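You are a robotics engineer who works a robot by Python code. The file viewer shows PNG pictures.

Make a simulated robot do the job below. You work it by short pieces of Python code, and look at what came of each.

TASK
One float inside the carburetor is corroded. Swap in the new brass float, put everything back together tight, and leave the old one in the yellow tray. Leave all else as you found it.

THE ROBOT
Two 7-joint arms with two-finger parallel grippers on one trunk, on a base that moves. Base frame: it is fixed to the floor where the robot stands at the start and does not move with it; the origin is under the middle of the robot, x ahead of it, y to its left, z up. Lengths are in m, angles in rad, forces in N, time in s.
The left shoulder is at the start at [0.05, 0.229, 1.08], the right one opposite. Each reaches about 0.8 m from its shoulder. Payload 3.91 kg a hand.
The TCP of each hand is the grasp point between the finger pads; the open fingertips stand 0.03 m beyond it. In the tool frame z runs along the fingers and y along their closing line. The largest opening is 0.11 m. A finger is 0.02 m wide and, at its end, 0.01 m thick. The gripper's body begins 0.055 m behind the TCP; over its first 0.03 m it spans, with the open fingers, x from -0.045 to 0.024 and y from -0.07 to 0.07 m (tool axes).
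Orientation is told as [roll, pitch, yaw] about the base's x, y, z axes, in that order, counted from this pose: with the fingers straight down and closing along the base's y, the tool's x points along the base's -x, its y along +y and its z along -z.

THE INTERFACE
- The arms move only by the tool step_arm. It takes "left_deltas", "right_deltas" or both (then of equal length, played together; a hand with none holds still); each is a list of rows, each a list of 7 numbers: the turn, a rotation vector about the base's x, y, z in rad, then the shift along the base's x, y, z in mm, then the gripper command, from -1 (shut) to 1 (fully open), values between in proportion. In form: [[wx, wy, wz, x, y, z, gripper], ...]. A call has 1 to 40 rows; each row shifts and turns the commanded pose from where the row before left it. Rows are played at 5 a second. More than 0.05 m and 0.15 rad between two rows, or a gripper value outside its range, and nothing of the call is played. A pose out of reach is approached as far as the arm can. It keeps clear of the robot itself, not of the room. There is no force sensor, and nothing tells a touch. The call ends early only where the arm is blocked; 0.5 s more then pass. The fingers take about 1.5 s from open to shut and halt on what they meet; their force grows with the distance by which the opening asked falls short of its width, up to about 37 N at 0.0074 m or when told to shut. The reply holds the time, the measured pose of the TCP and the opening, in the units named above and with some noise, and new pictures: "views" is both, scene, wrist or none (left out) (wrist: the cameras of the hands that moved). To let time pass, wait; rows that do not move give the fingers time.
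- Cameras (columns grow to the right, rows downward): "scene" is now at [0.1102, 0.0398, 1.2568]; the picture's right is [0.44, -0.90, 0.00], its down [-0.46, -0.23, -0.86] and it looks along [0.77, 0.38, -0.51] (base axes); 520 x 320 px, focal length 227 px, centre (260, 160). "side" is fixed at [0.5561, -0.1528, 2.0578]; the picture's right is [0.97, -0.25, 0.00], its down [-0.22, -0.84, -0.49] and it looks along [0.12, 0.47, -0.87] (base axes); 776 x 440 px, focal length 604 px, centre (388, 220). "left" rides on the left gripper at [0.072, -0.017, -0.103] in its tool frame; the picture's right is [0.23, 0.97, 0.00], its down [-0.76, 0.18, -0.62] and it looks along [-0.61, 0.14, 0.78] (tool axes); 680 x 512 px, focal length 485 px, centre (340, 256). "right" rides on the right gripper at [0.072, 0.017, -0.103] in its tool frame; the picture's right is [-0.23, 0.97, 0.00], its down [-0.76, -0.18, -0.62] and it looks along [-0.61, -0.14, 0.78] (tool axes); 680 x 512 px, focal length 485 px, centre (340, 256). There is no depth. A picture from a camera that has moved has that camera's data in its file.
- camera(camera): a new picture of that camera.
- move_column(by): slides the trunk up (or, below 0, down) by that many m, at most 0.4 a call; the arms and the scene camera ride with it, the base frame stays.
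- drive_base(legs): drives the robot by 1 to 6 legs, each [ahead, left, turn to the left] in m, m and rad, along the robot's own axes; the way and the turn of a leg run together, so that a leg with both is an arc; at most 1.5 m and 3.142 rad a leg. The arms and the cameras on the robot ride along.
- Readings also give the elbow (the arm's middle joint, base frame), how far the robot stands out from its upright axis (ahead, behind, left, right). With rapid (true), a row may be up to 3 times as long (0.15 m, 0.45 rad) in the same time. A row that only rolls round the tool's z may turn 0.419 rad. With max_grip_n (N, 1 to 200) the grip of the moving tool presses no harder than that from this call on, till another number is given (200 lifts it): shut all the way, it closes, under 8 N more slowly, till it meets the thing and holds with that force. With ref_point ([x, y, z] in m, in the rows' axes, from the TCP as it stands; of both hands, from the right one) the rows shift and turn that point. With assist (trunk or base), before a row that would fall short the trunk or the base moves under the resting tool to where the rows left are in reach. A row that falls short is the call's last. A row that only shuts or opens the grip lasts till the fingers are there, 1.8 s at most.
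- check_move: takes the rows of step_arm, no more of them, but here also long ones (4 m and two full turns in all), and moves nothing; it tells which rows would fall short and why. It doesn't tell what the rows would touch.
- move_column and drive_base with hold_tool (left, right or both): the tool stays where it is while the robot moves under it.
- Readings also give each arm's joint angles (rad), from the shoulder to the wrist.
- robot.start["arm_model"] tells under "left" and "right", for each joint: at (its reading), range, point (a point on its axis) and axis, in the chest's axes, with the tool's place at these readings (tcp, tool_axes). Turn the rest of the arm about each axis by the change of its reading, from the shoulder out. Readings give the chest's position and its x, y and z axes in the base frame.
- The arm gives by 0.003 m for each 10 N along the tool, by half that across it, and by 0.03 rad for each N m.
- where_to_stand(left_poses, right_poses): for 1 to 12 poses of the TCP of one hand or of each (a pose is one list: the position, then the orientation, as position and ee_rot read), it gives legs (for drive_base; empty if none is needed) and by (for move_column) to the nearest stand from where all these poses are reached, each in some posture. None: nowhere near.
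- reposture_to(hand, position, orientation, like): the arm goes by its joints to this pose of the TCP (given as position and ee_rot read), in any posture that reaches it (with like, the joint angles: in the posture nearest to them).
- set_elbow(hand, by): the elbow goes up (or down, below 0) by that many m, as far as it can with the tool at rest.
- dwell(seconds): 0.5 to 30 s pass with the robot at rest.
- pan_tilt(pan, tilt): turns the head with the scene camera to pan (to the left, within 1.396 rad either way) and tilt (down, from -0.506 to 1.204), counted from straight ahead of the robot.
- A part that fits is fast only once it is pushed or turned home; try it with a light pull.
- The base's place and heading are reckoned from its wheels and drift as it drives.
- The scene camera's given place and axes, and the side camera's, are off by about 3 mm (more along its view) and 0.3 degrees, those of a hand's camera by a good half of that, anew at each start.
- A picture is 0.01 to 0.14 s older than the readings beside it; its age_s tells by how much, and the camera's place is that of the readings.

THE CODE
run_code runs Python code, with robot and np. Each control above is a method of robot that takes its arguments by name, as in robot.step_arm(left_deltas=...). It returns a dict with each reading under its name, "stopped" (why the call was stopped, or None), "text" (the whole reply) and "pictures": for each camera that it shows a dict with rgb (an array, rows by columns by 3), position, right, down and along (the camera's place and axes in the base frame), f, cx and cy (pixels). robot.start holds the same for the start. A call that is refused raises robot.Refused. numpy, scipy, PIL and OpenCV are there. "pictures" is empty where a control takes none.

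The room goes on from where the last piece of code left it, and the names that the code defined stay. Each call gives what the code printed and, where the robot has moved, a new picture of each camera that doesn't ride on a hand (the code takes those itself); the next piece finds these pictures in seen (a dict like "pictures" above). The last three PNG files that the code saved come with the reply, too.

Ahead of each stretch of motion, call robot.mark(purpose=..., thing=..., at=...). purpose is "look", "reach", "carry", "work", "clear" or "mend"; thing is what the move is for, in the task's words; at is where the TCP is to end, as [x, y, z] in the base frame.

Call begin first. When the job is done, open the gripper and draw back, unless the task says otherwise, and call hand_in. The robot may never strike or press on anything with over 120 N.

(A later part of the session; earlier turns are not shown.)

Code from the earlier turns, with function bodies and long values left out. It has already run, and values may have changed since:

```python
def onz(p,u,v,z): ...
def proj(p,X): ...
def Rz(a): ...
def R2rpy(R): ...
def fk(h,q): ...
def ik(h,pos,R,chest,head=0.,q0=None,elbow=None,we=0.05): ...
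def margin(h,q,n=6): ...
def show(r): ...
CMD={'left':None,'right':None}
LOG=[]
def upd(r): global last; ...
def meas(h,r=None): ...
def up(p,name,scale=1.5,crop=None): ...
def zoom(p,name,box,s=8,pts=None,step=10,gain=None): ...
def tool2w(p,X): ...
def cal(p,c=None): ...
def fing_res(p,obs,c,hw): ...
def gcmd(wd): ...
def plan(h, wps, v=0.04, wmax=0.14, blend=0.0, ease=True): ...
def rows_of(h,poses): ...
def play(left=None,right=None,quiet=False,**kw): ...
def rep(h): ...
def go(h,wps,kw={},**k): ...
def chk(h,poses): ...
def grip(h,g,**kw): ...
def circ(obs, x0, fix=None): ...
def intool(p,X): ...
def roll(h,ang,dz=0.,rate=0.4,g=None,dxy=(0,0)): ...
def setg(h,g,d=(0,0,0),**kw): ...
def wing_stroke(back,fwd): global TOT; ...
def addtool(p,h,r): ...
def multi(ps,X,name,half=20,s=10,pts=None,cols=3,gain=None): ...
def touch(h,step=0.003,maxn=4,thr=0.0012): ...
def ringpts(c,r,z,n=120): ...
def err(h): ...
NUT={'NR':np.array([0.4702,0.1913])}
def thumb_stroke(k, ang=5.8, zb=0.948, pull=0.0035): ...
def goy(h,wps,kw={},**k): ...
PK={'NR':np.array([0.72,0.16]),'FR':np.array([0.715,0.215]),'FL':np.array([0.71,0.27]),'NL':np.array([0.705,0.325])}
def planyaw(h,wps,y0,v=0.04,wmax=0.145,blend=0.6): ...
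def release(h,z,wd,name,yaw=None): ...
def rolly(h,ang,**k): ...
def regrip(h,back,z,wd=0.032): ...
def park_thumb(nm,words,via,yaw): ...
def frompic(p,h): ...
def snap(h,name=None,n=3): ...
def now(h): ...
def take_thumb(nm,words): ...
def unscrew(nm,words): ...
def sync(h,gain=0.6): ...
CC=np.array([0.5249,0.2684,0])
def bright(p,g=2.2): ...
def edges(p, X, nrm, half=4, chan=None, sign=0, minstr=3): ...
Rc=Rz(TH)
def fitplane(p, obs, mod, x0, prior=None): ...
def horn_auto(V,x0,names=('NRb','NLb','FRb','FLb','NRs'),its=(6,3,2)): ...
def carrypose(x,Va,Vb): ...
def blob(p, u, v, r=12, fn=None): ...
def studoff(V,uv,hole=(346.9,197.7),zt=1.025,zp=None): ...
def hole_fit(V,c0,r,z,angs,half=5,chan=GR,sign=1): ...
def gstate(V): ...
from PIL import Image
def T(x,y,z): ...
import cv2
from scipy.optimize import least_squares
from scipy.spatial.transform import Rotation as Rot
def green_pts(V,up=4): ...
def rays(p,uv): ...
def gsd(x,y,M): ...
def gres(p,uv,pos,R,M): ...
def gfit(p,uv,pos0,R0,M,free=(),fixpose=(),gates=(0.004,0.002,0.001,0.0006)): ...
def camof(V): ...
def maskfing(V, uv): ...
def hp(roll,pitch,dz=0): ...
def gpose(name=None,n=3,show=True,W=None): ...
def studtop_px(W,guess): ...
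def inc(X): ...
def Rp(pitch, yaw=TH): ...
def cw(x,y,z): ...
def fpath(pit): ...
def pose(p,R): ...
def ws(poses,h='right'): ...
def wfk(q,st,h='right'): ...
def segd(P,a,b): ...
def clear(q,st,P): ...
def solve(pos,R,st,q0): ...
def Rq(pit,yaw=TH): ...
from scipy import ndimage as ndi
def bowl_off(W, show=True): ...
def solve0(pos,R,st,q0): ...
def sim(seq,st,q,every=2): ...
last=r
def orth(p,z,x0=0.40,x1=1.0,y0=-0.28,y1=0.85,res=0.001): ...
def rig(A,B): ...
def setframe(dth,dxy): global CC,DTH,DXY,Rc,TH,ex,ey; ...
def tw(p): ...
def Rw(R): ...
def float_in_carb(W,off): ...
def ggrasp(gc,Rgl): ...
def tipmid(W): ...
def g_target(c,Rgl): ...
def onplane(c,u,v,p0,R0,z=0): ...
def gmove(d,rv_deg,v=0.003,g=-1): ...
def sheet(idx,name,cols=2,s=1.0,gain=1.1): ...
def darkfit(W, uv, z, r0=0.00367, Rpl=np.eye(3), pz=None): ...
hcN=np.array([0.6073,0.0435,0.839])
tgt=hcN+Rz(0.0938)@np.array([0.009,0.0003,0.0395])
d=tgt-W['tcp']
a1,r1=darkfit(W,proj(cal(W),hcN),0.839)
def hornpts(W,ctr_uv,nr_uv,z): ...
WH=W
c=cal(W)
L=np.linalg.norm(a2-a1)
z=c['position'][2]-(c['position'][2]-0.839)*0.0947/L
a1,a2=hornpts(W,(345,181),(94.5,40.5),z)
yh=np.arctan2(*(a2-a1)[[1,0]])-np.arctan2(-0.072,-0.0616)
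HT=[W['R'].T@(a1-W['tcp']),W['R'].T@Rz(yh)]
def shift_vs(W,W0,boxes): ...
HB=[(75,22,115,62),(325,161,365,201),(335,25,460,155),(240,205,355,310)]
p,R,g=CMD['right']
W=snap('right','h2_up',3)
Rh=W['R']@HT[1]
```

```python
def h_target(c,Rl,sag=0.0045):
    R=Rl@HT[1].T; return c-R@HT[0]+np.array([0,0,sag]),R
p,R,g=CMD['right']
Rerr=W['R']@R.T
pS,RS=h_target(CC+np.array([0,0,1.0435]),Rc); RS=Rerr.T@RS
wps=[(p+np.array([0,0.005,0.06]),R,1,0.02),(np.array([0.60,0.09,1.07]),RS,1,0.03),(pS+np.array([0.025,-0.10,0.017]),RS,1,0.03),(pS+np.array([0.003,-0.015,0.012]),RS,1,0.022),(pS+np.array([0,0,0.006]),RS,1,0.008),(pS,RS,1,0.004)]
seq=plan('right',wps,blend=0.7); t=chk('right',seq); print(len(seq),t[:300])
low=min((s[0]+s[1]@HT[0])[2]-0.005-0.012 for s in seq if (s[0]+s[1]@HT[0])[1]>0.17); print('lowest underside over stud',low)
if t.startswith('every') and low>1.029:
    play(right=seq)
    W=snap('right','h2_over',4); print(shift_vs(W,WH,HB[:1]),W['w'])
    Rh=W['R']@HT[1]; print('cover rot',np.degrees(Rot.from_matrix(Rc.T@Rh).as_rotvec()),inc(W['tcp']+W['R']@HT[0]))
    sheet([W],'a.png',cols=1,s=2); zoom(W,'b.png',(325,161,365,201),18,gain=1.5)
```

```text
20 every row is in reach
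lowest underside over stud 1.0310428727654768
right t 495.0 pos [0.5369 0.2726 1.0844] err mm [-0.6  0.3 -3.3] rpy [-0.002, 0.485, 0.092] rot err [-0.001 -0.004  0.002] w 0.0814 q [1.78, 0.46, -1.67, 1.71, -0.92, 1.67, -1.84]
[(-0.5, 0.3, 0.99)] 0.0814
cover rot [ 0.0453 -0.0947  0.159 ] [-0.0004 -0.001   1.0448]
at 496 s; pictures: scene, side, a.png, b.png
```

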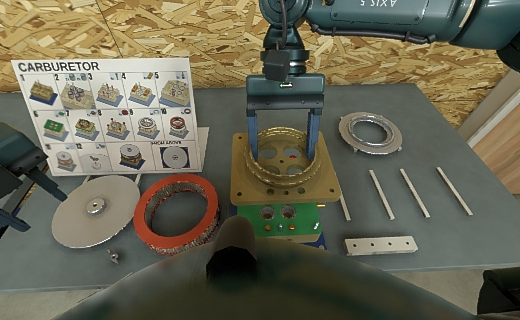

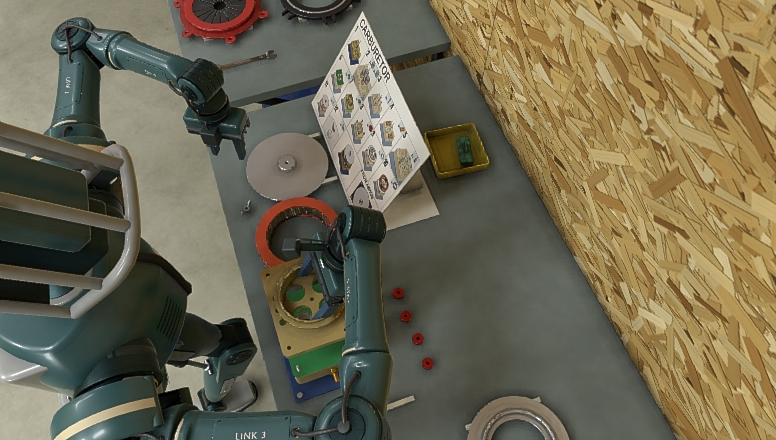

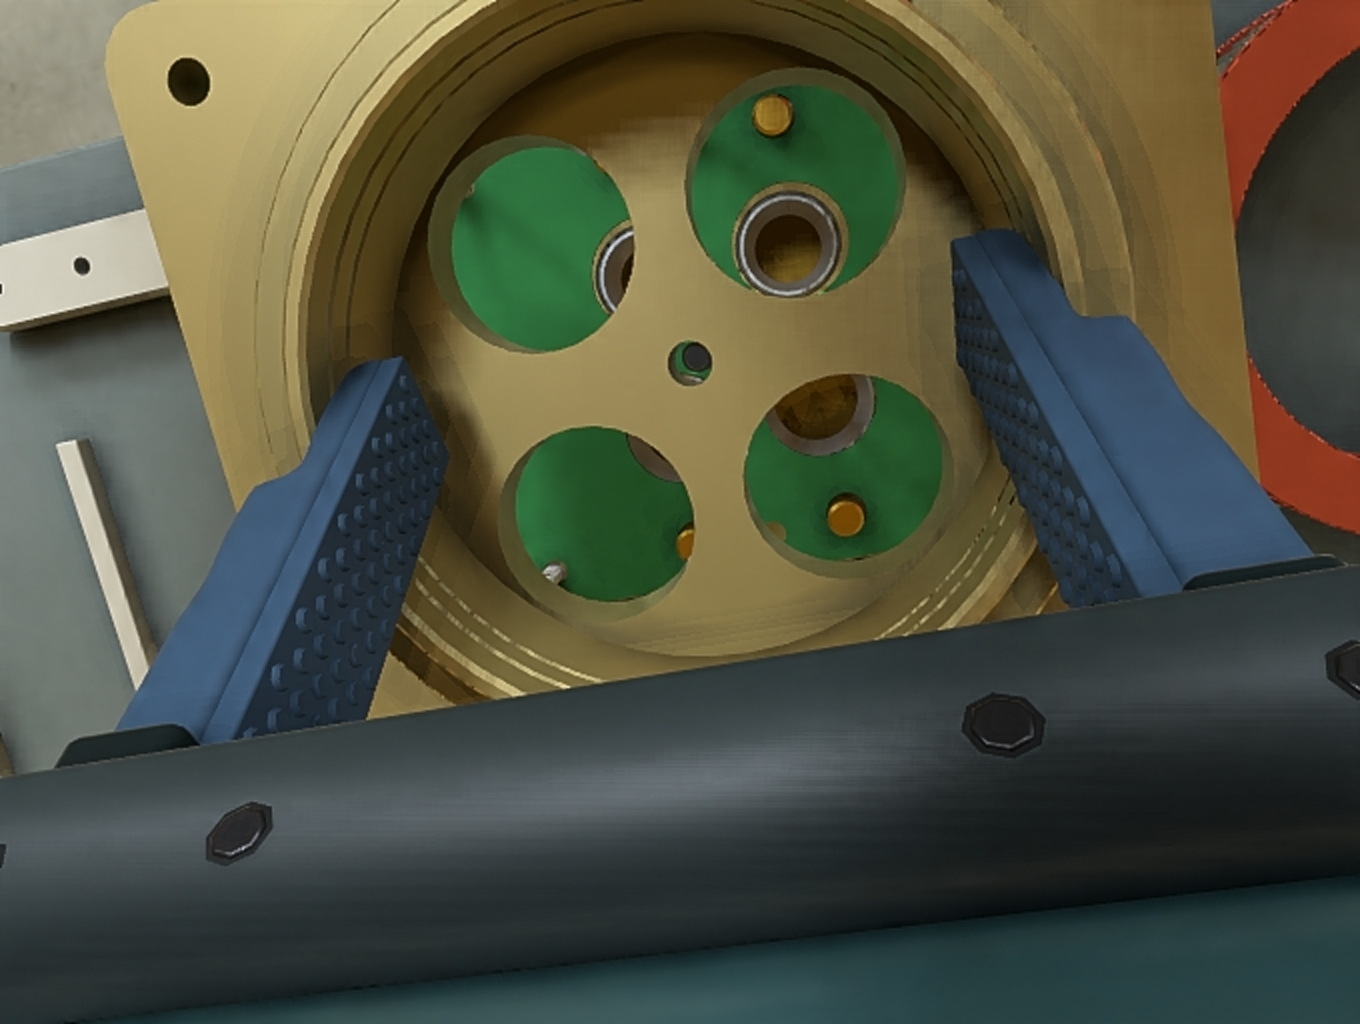

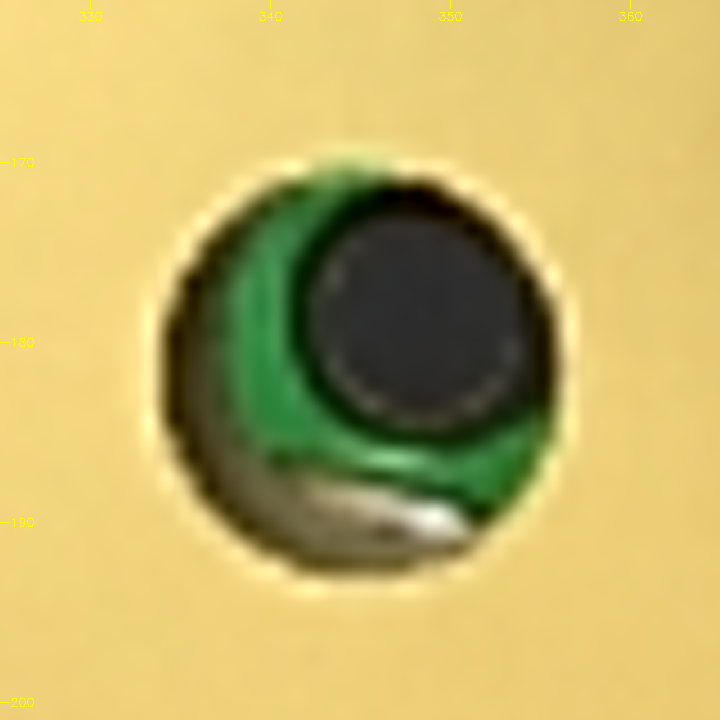

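```python
def h_off(W,uv,hole=(345.1,181.6)):
    c=cal(W); zp=(W['tcp']+W['R']@HT[0])[2]
    d=Rc.T@(onz(c,uv[0],uv[1],1.025)-onz(c,hole[0],hole[1],zp))
    print('stud-hole mm',np.round(d*1e3,2)); return d
d=h_off(W,(348.2,178.7))
def hmove(d,rv_deg=(0,0,0),v=0.003,g=1):
    p,R,_=CMD['right']; ctr=p+R@HT[0]
    Rn=Rc@Rot.from_rotvec(np.radians(rv_deg)).as_matrix()@Rc.T@R
    return (ctr+Rc@np.array(d)-Rn@HT[0],Rn,g,v)
go('right',[hmove((d[0],d[1],-0.006),v=0.002)],kw=dict(quiet=True))
W=snap('right','h2_t1',3); print(inc(W['tcp']+W['R']@HT[0]),W['tcp']-CMD['right'][0]); zoom(W,'b.png',(325,161,365,201),18,gain=1.5)
```

```text
stud-hole mm [ -0.27  -0.72 -19.83]
[-0.0005  0.0004  1.0385] [-0.0003  0.001  -0.0035]
at 500 s; pictures: scene, side, b.png
```

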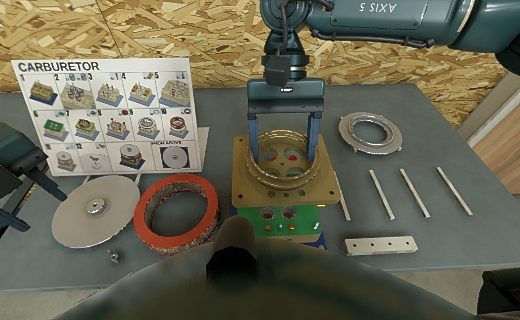

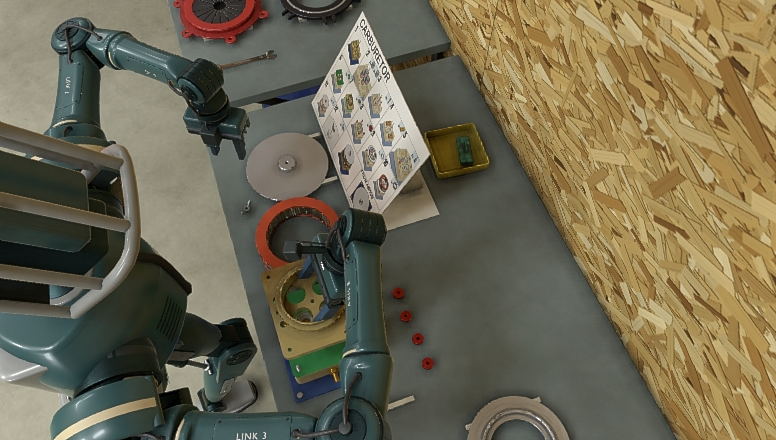

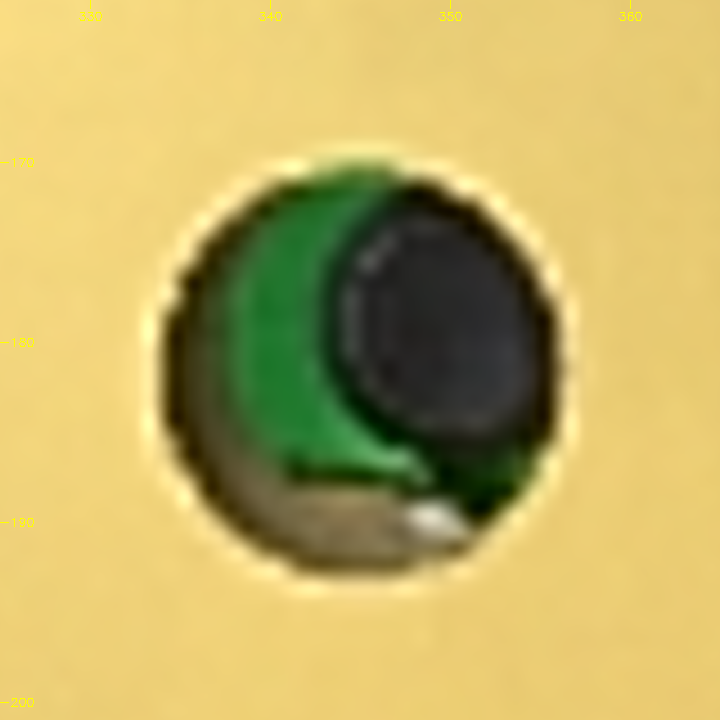

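```python
d=h_off(W,(349.8,179.2))
go('right',[hmove((d[0]*0.7,d[1]*0.7,-0.002),v=0.002),hmove((d[0]*0.7,d[1]*0.7,-0.008),v=0.002)],kw=dict(quiet=True))
W=snap('right','h2_t2',3); print(inc(W['tcp']+W['R']@HT[0]),W['tcp']-CMD['right'][0],shift_vs(W,WH,HB[:1])); zoom(W,'b.png',(325,161,365,201),18,gain=1.5)
```

```text
stud-hole mm [ -0.16   0.43 -13.47]
[-0.0006 -0.0004  1.0307] [-0.0003 -0.     -0.0033] [(-0.8, -0.0, 1.0)]
at 505 s; pictures: scene, side, b.png
```

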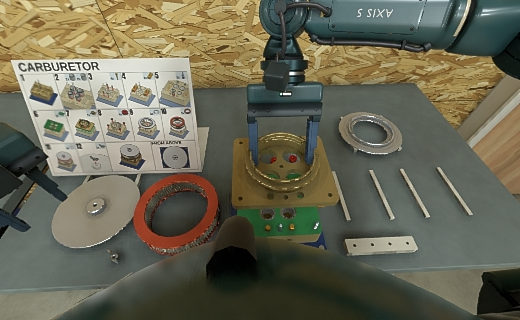

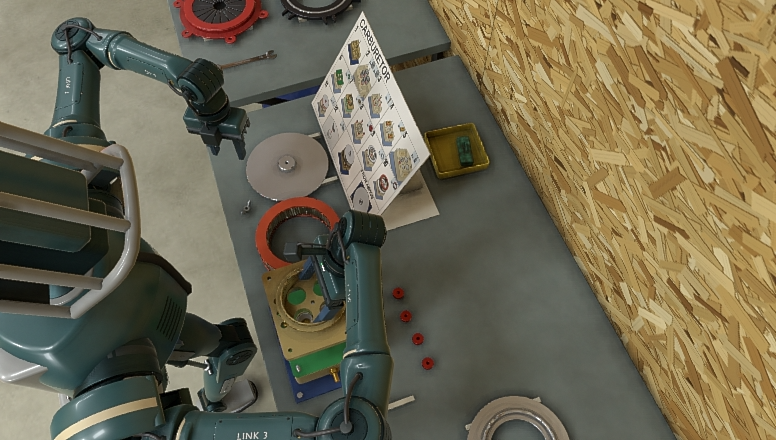

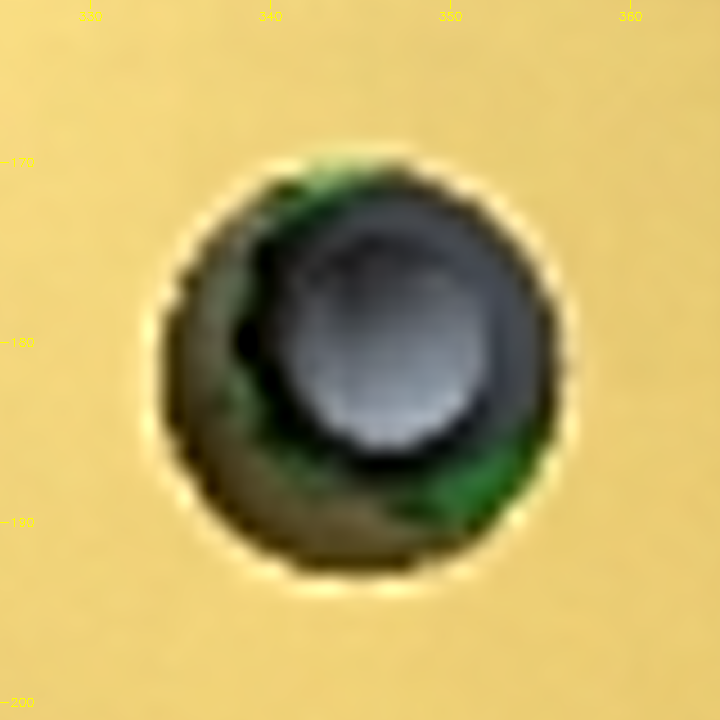

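```python
Wo=[x for x in LOG if x['name']=='h2_over'][-1]; c=cal(Wo)
zoom(Wo,'c.png',(260,270,295,305),20,gain=1.3)
s0=onz(c,348.2,178.7,1.025); fr=onz(c,275.2,287.3,0.9335)
Rh=Wo['R']@HT[1]
v=Rh.T@(fr-s0); print('FR stud in cover frame',v*1e3,'yaw of carb rel. to cover (deg)',np.degrees(np.arctan2(v[1],v[0])-np.arctan2(-0.072,0.0616)))
r1=onz(c,386.3,57.8,0.915); r2=onz(c,423,258.5,0.915); v=Rh.T@(r2-r1); print('rods',np.degrees(np.arctan2(v[1],v[0])))
zc=(W['tcp']+W['R']@HT[0])[2]
go('right',[hmove((0,0,0.9495-zc),(0,0,-0.1),v=0.009)])
W=snap('right','h2_t3',4); Rh=W['R']@HT[1]
print('cover rot',np.degrees(Rot.from_matrix(Rc.T@Rh).as_rotvec()),inc(W['tcp']+W['R']@HT[0]),shift_vs(W,WH,HB[:1]))
sheet([W],'a.png',cols=1,s=2); zoom(W,'b.png',(75,22,115,62),18,gain=2)
```

```text
FR stud in cover frame [ 55.5916 -64.3147 -91.5415] yaw of carb rel. to cover (deg) 0.2902706710509706
rods 0.13239657908791813
right t 509.3 pos [0.5362 0.2709 0.9901] err mm [-1.  -0.9 -2.5] rpy [-0.002, 0.485, 0.092] rot err [-0.001 -0.004  0.003] w 0.0815 q [1.63, 0.46, -1.78, 1.72, -1.08, 1.53, -1.89]
cover rot [ 0.0435 -0.056   0.1386] [-0.0006 -0.0003  0.95  ] [(-1.1, -0.2, 0.99)]
at 510 s; pictures: scene, side, c.png, a.png, b.png
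```

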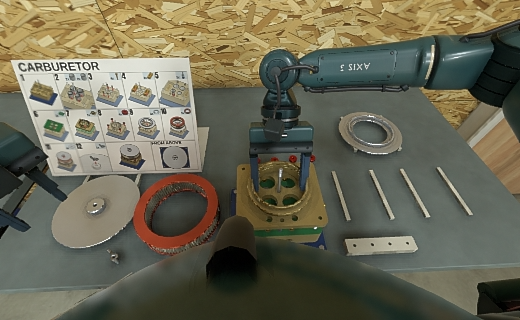

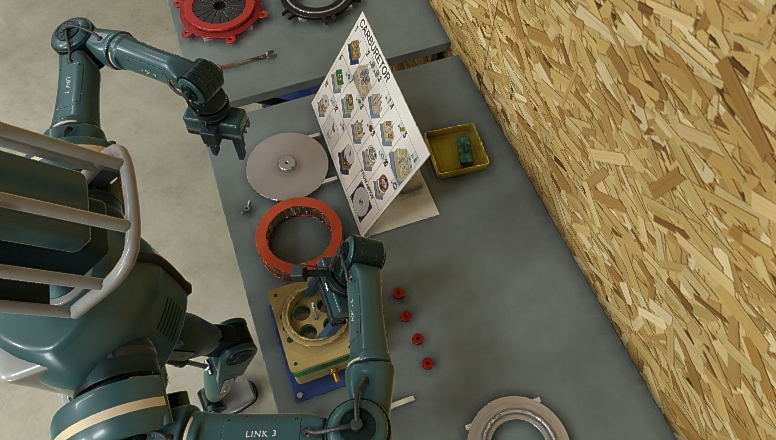

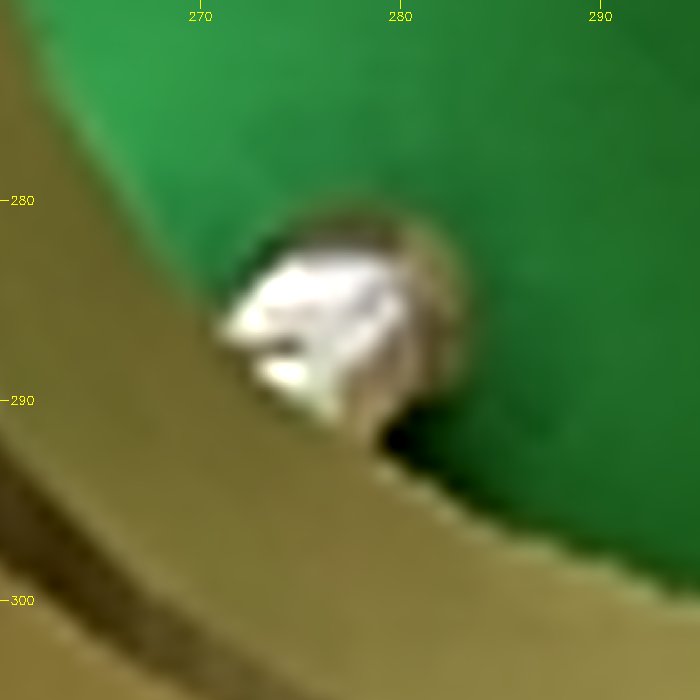

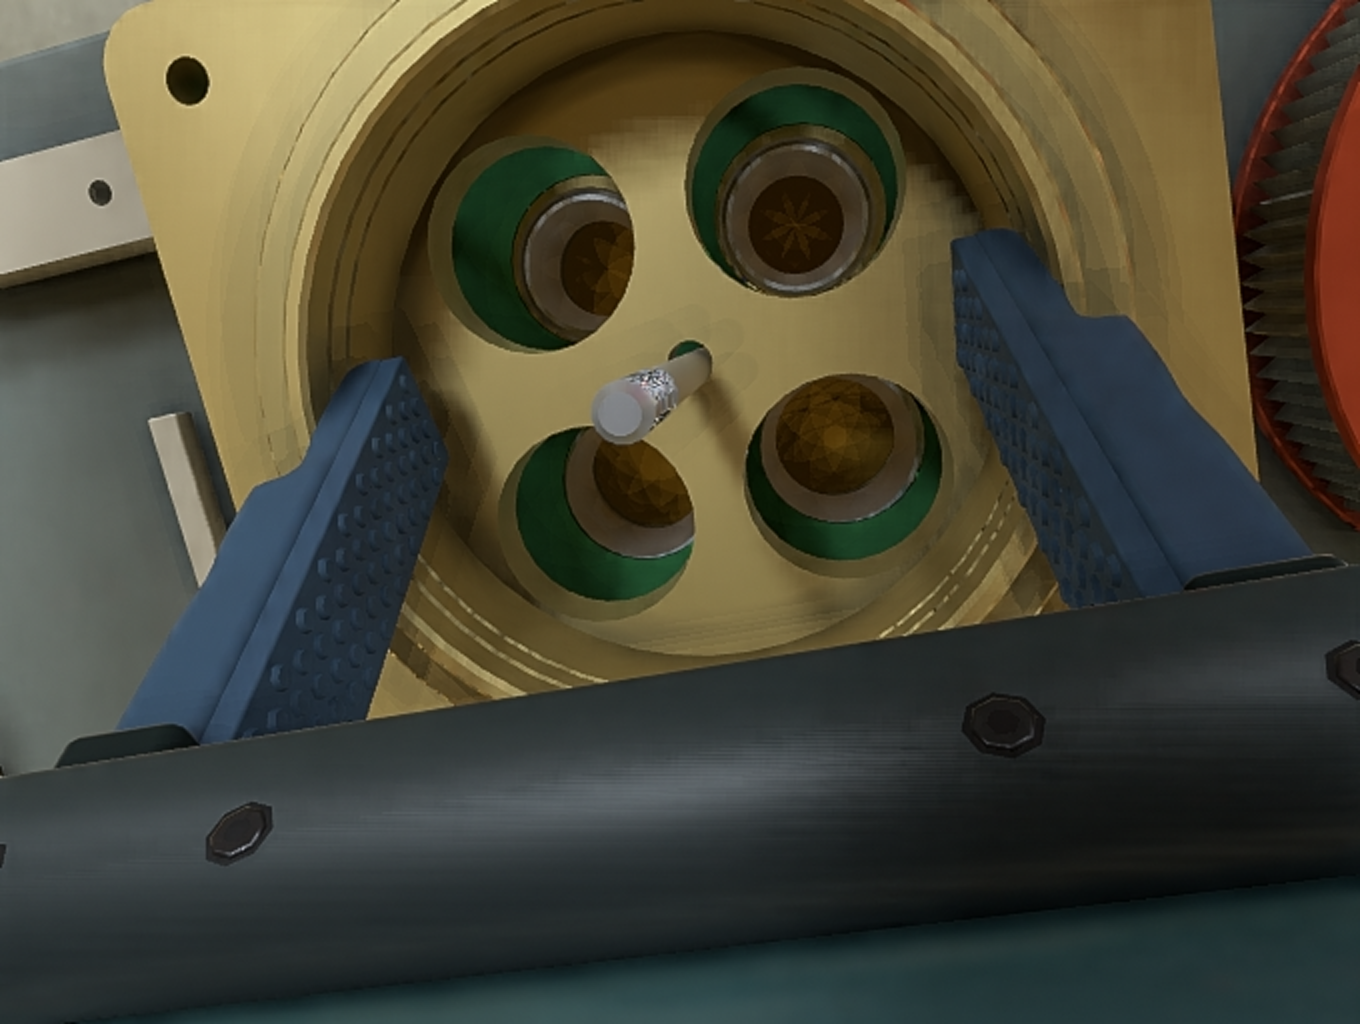

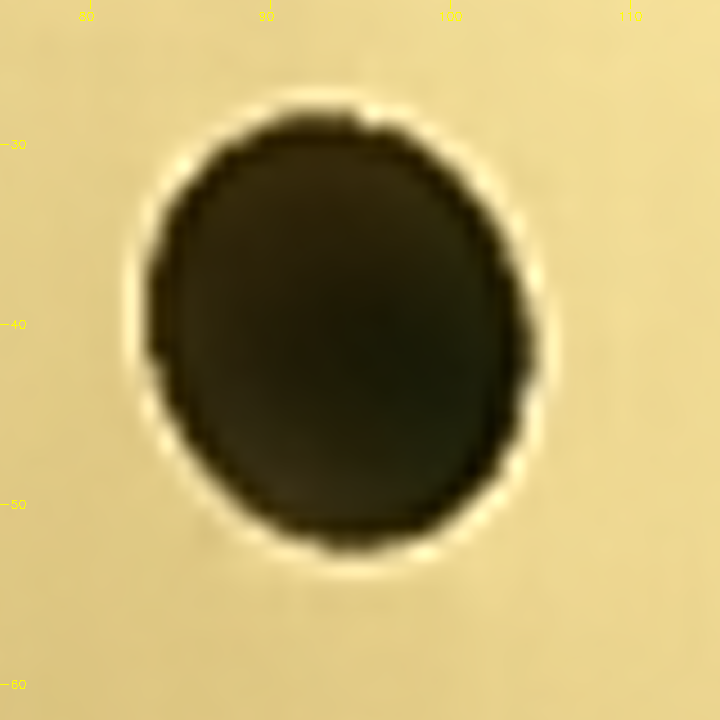

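```python
go('right',[hmove((0.0006,0.0003,-0.003),(0,0,0.05),v=0.002),hmove((0.0006,0.0003,-0.009),(0,0,0.05),v=0.002)],kw=dict(quiet=True))
W=snap('right','h2_t4',3); zc=(W['tcp']+W['R']@HT[0])[2]; e=W['tcp']-CMD['right'][0]
print(inc(W['tcp']+W['R']@HT[0]),e,last['right_position'],shift_vs(W,WH,HB[:1])); zoom(W,'b.png',(75,22,115,62),18,gain=2)
if zc<0.9432:
    go('right',[hmove((0,0,0.924-zc),v=0.004)],kw=dict(quiet=True))
    W=snap('right','h2_t5',3); zc=(W['tcp']+W['R']@HT[0])[2]; e=W['tcp']-CMD['right'][0]
    print(inc(W['tcp']+W['R']@HT[0]),e,last['right_position'])
sheet([W],'a.png',cols=1,s=2)
```

```text
[-0.0004  0.0007  0.9399] [-0.0007  0.0007 -0.0039] [0.538, 0.2711, 0.9787] [(-1.3, -0.4, 0.97)]
[ 0.0005 -0.0015  0.9244] [ 0.0004 -0.0013 -0.0035] [0.5378, 0.2714, 0.9657]
at 518 s; pictures: scene, side, b.png, a.png
```

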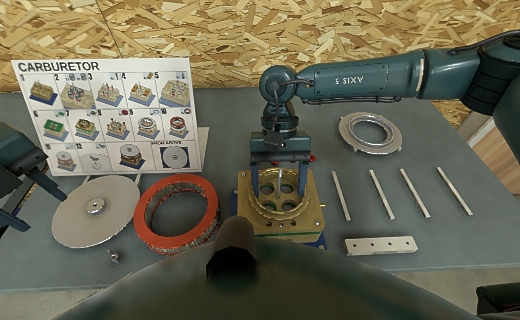

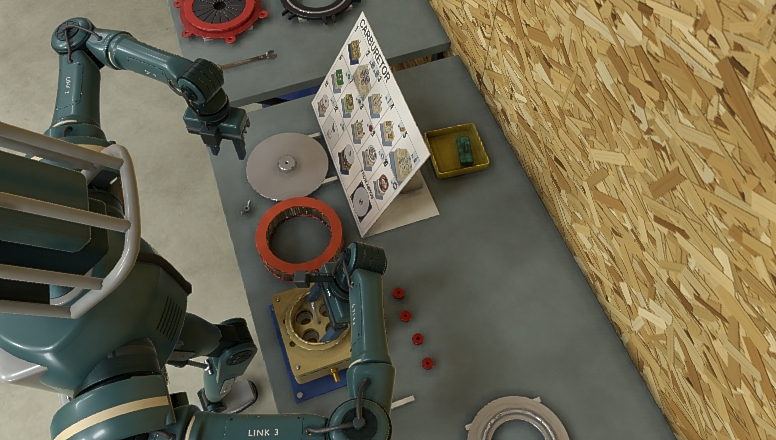

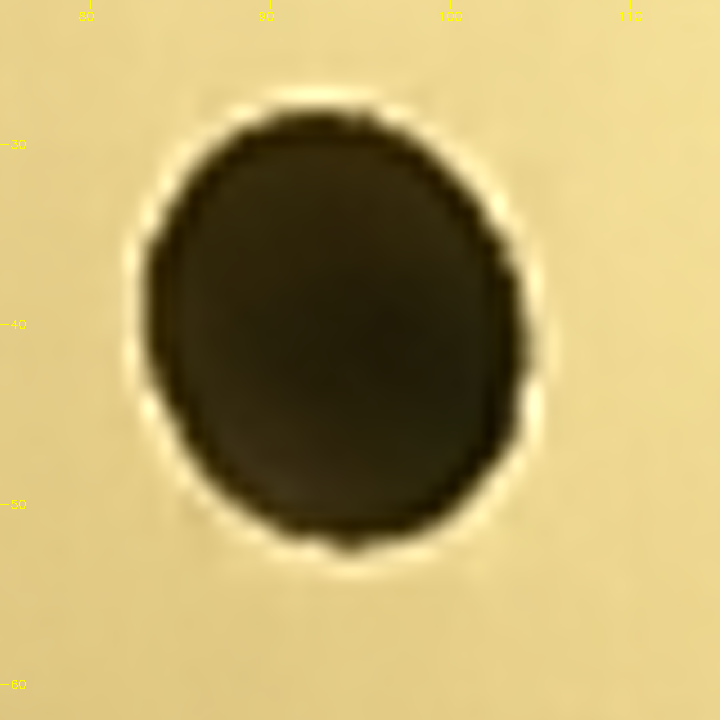

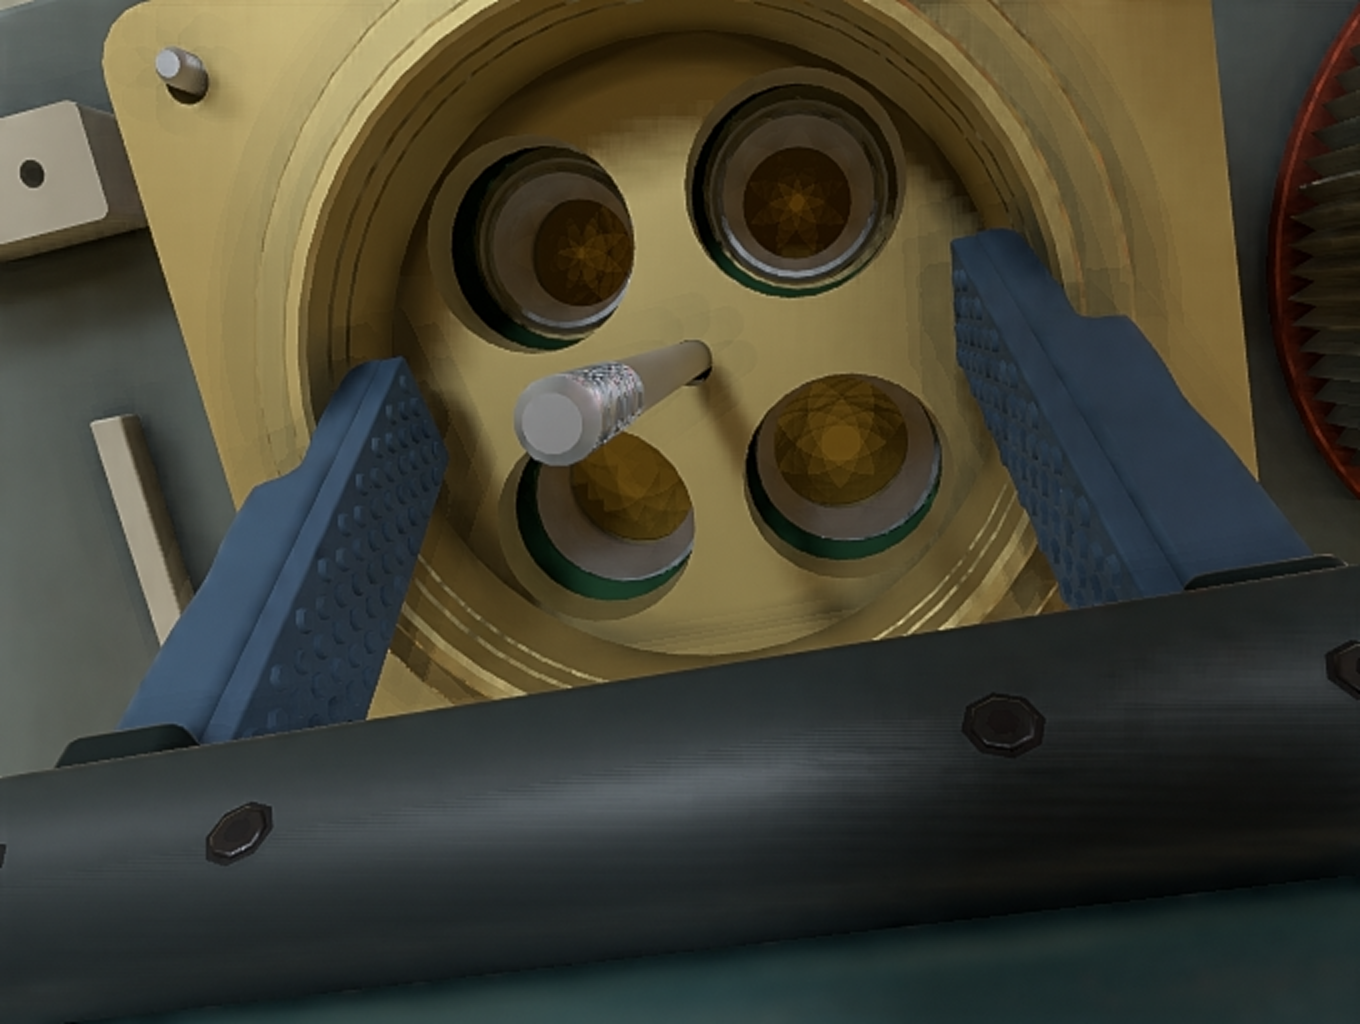

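```python
go('right',[hmove((-0.0003,0,-0.012),v=0.003)])
W=snap('right','h2_seat',3); zc=(W['tcp']+W['R']@HT[0])[2]; print(inc(W['tcp']+W['R']@HT[0]),W['tcp']-CMD['right'][0])
if zc<0.9195:
    robot.mark(purpose='clear',thing='top cover',at=[0.565,0.273,1.01])
    play(right=setg('right',gcmd(0.062)))
    W=snap('right','h2_rel',4)
sheet([W,63],'a.png',s=1)
```

```text
right t 521.1 pos [0.5373 0.2722 0.9564] err mm [-0.1  0.   0.7] rpy [0.001, 0.471, 0.091] rot err [ 0.003 -0.018 -0.   ] w 0.0815 q [1.57, 0.44, -1.8, 1.7, -1.15, 1.48, -1.9]
[ 0.0009 -0.0003  0.9175] [ 0.0005 -0.0002  0.0017]
right t 522.9 pos [0.5376 0.2719 0.9557] err mm [ 0.2 -0.3  0. ] rpy [-0.001, 0.487, 0.089] rot err [-0.    -0.002 -0.001] w 0.0619 q [1.56, 0.44, -1.8, 1.69, -1.14, 1.48, -1.92]
at 523 s; pictures: scene, side, a.png
```

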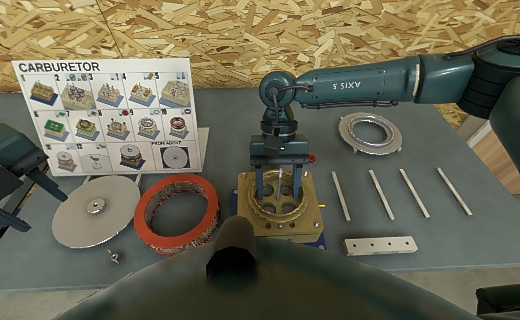

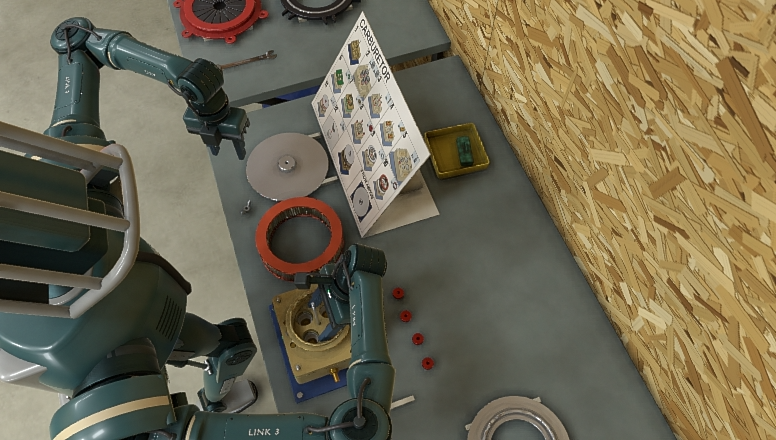

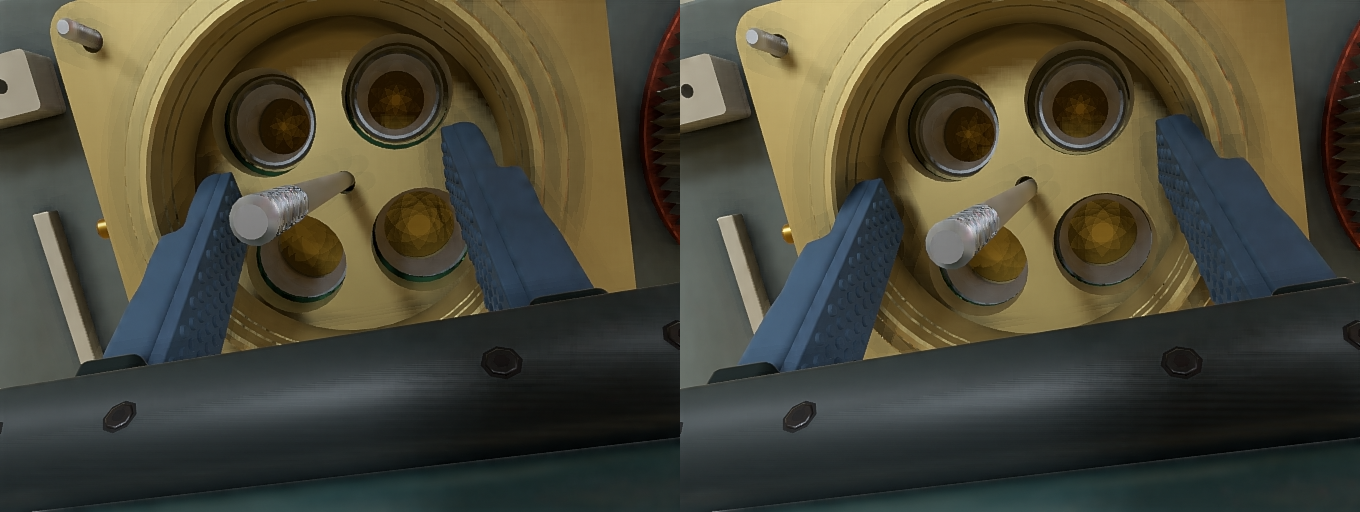

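```python
def crops(idx,name,box=(270,130,410,270),s=2.4,cols=4,gain=1.3):
    u0,v0,u1,v1=box
    ims=[cv2.resize(np.clip((LOG[i] if isinstance(i,int) else i)['rgb'][v0:v1,u0:u1]*gain,0,255).astype(np.uint8),None,fx=s,fy=s,interpolation=cv2.INTER_CUBIC) for i in idx]
    while len(ims)%cols: ims.append(np.zeros_like(ims[0]))
    Image.fromarray(np.vstack([np.hstack(ims[i:i+cols]) for i in range(0,len(ims),cols)])).save(name)
crops([33,34,35,36,37,38,39,40,41,43,50,51],'a.png')
sheet([34,39,41,51],'b.png')
for i in range(32,58): print(i,LOG[i]['name'],np.round(LOG[i]['tcp'],4),np.round(R2rpy(LOG[i]['R']),3),LOG[i]['w'],np.round(LOG[i]['q'],2) if 'q' in LOG[i] else '')
print(NUT,PK)
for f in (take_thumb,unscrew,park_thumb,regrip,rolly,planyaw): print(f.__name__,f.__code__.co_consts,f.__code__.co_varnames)
```

```text
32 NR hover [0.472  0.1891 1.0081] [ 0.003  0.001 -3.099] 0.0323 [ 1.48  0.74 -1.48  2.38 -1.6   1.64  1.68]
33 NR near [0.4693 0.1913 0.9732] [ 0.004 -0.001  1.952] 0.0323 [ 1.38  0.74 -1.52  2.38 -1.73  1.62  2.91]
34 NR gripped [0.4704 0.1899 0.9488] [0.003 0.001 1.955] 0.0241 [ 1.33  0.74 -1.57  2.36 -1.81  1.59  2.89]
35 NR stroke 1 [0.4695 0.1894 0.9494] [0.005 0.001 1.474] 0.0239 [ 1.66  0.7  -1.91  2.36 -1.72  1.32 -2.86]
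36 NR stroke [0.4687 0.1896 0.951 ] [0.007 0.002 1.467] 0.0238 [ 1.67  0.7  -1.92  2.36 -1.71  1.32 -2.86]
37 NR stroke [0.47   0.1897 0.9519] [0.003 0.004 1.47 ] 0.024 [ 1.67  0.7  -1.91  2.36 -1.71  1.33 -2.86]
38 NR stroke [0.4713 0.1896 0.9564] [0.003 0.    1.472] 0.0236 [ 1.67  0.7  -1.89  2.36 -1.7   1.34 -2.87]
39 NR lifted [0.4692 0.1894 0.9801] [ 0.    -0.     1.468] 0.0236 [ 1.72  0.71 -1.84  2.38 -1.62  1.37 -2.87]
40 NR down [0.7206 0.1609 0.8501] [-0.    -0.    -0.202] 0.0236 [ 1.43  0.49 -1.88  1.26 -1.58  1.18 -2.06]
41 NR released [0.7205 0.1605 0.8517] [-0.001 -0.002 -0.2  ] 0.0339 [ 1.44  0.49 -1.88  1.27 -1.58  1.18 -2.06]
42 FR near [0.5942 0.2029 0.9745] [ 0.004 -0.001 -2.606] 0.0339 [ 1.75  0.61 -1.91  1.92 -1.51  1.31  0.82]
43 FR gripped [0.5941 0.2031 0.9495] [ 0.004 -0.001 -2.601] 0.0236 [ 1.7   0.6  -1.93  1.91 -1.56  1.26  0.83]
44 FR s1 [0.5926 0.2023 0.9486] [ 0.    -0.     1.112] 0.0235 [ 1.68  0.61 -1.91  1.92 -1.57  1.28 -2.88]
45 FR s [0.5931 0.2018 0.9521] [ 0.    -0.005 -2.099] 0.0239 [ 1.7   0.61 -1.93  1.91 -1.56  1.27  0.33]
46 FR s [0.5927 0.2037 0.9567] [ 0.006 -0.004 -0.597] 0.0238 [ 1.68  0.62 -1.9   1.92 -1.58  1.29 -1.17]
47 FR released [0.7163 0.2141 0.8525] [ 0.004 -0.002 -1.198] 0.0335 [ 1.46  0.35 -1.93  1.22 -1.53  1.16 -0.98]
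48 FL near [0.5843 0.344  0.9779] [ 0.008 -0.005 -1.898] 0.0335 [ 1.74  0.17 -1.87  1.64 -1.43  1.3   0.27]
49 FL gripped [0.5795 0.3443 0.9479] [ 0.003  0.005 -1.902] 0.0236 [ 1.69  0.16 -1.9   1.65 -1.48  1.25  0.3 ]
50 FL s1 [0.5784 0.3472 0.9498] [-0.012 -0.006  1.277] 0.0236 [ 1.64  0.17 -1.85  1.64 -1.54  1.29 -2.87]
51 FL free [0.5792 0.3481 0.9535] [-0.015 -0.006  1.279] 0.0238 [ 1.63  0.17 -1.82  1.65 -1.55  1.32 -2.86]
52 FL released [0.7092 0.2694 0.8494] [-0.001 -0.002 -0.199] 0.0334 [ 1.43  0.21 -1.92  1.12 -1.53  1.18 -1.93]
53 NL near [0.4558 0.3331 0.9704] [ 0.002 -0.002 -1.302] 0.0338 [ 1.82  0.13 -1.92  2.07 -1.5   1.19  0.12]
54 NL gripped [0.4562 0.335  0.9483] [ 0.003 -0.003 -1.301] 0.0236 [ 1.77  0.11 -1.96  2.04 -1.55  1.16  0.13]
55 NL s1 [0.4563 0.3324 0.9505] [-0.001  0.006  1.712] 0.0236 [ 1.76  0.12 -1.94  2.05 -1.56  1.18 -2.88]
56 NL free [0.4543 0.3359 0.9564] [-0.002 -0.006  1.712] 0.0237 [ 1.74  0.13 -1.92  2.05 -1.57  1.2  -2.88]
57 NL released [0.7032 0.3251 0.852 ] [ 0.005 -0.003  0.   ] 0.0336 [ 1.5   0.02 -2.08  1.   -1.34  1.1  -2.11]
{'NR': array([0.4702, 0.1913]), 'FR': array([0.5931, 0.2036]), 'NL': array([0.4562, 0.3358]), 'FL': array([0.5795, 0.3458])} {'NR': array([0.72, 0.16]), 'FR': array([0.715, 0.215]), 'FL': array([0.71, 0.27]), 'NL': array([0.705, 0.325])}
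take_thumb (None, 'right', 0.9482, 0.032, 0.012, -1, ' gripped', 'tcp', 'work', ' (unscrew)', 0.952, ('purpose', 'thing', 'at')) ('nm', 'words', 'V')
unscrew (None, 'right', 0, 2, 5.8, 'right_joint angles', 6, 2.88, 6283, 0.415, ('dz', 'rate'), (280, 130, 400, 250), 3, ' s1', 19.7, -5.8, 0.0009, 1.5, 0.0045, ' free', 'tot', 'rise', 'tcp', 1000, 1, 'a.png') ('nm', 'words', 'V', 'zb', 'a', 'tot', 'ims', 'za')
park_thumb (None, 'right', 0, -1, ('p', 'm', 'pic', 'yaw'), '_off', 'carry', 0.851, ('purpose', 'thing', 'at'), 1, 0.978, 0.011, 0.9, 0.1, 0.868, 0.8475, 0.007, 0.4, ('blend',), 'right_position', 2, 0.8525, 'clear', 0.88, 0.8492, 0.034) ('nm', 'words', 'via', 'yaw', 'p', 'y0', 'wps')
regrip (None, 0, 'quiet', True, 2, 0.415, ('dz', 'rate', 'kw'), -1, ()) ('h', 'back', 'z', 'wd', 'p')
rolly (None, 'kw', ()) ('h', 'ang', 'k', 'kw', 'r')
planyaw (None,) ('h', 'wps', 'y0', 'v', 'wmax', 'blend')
at 523 s; pictures: a.png, b.png
```

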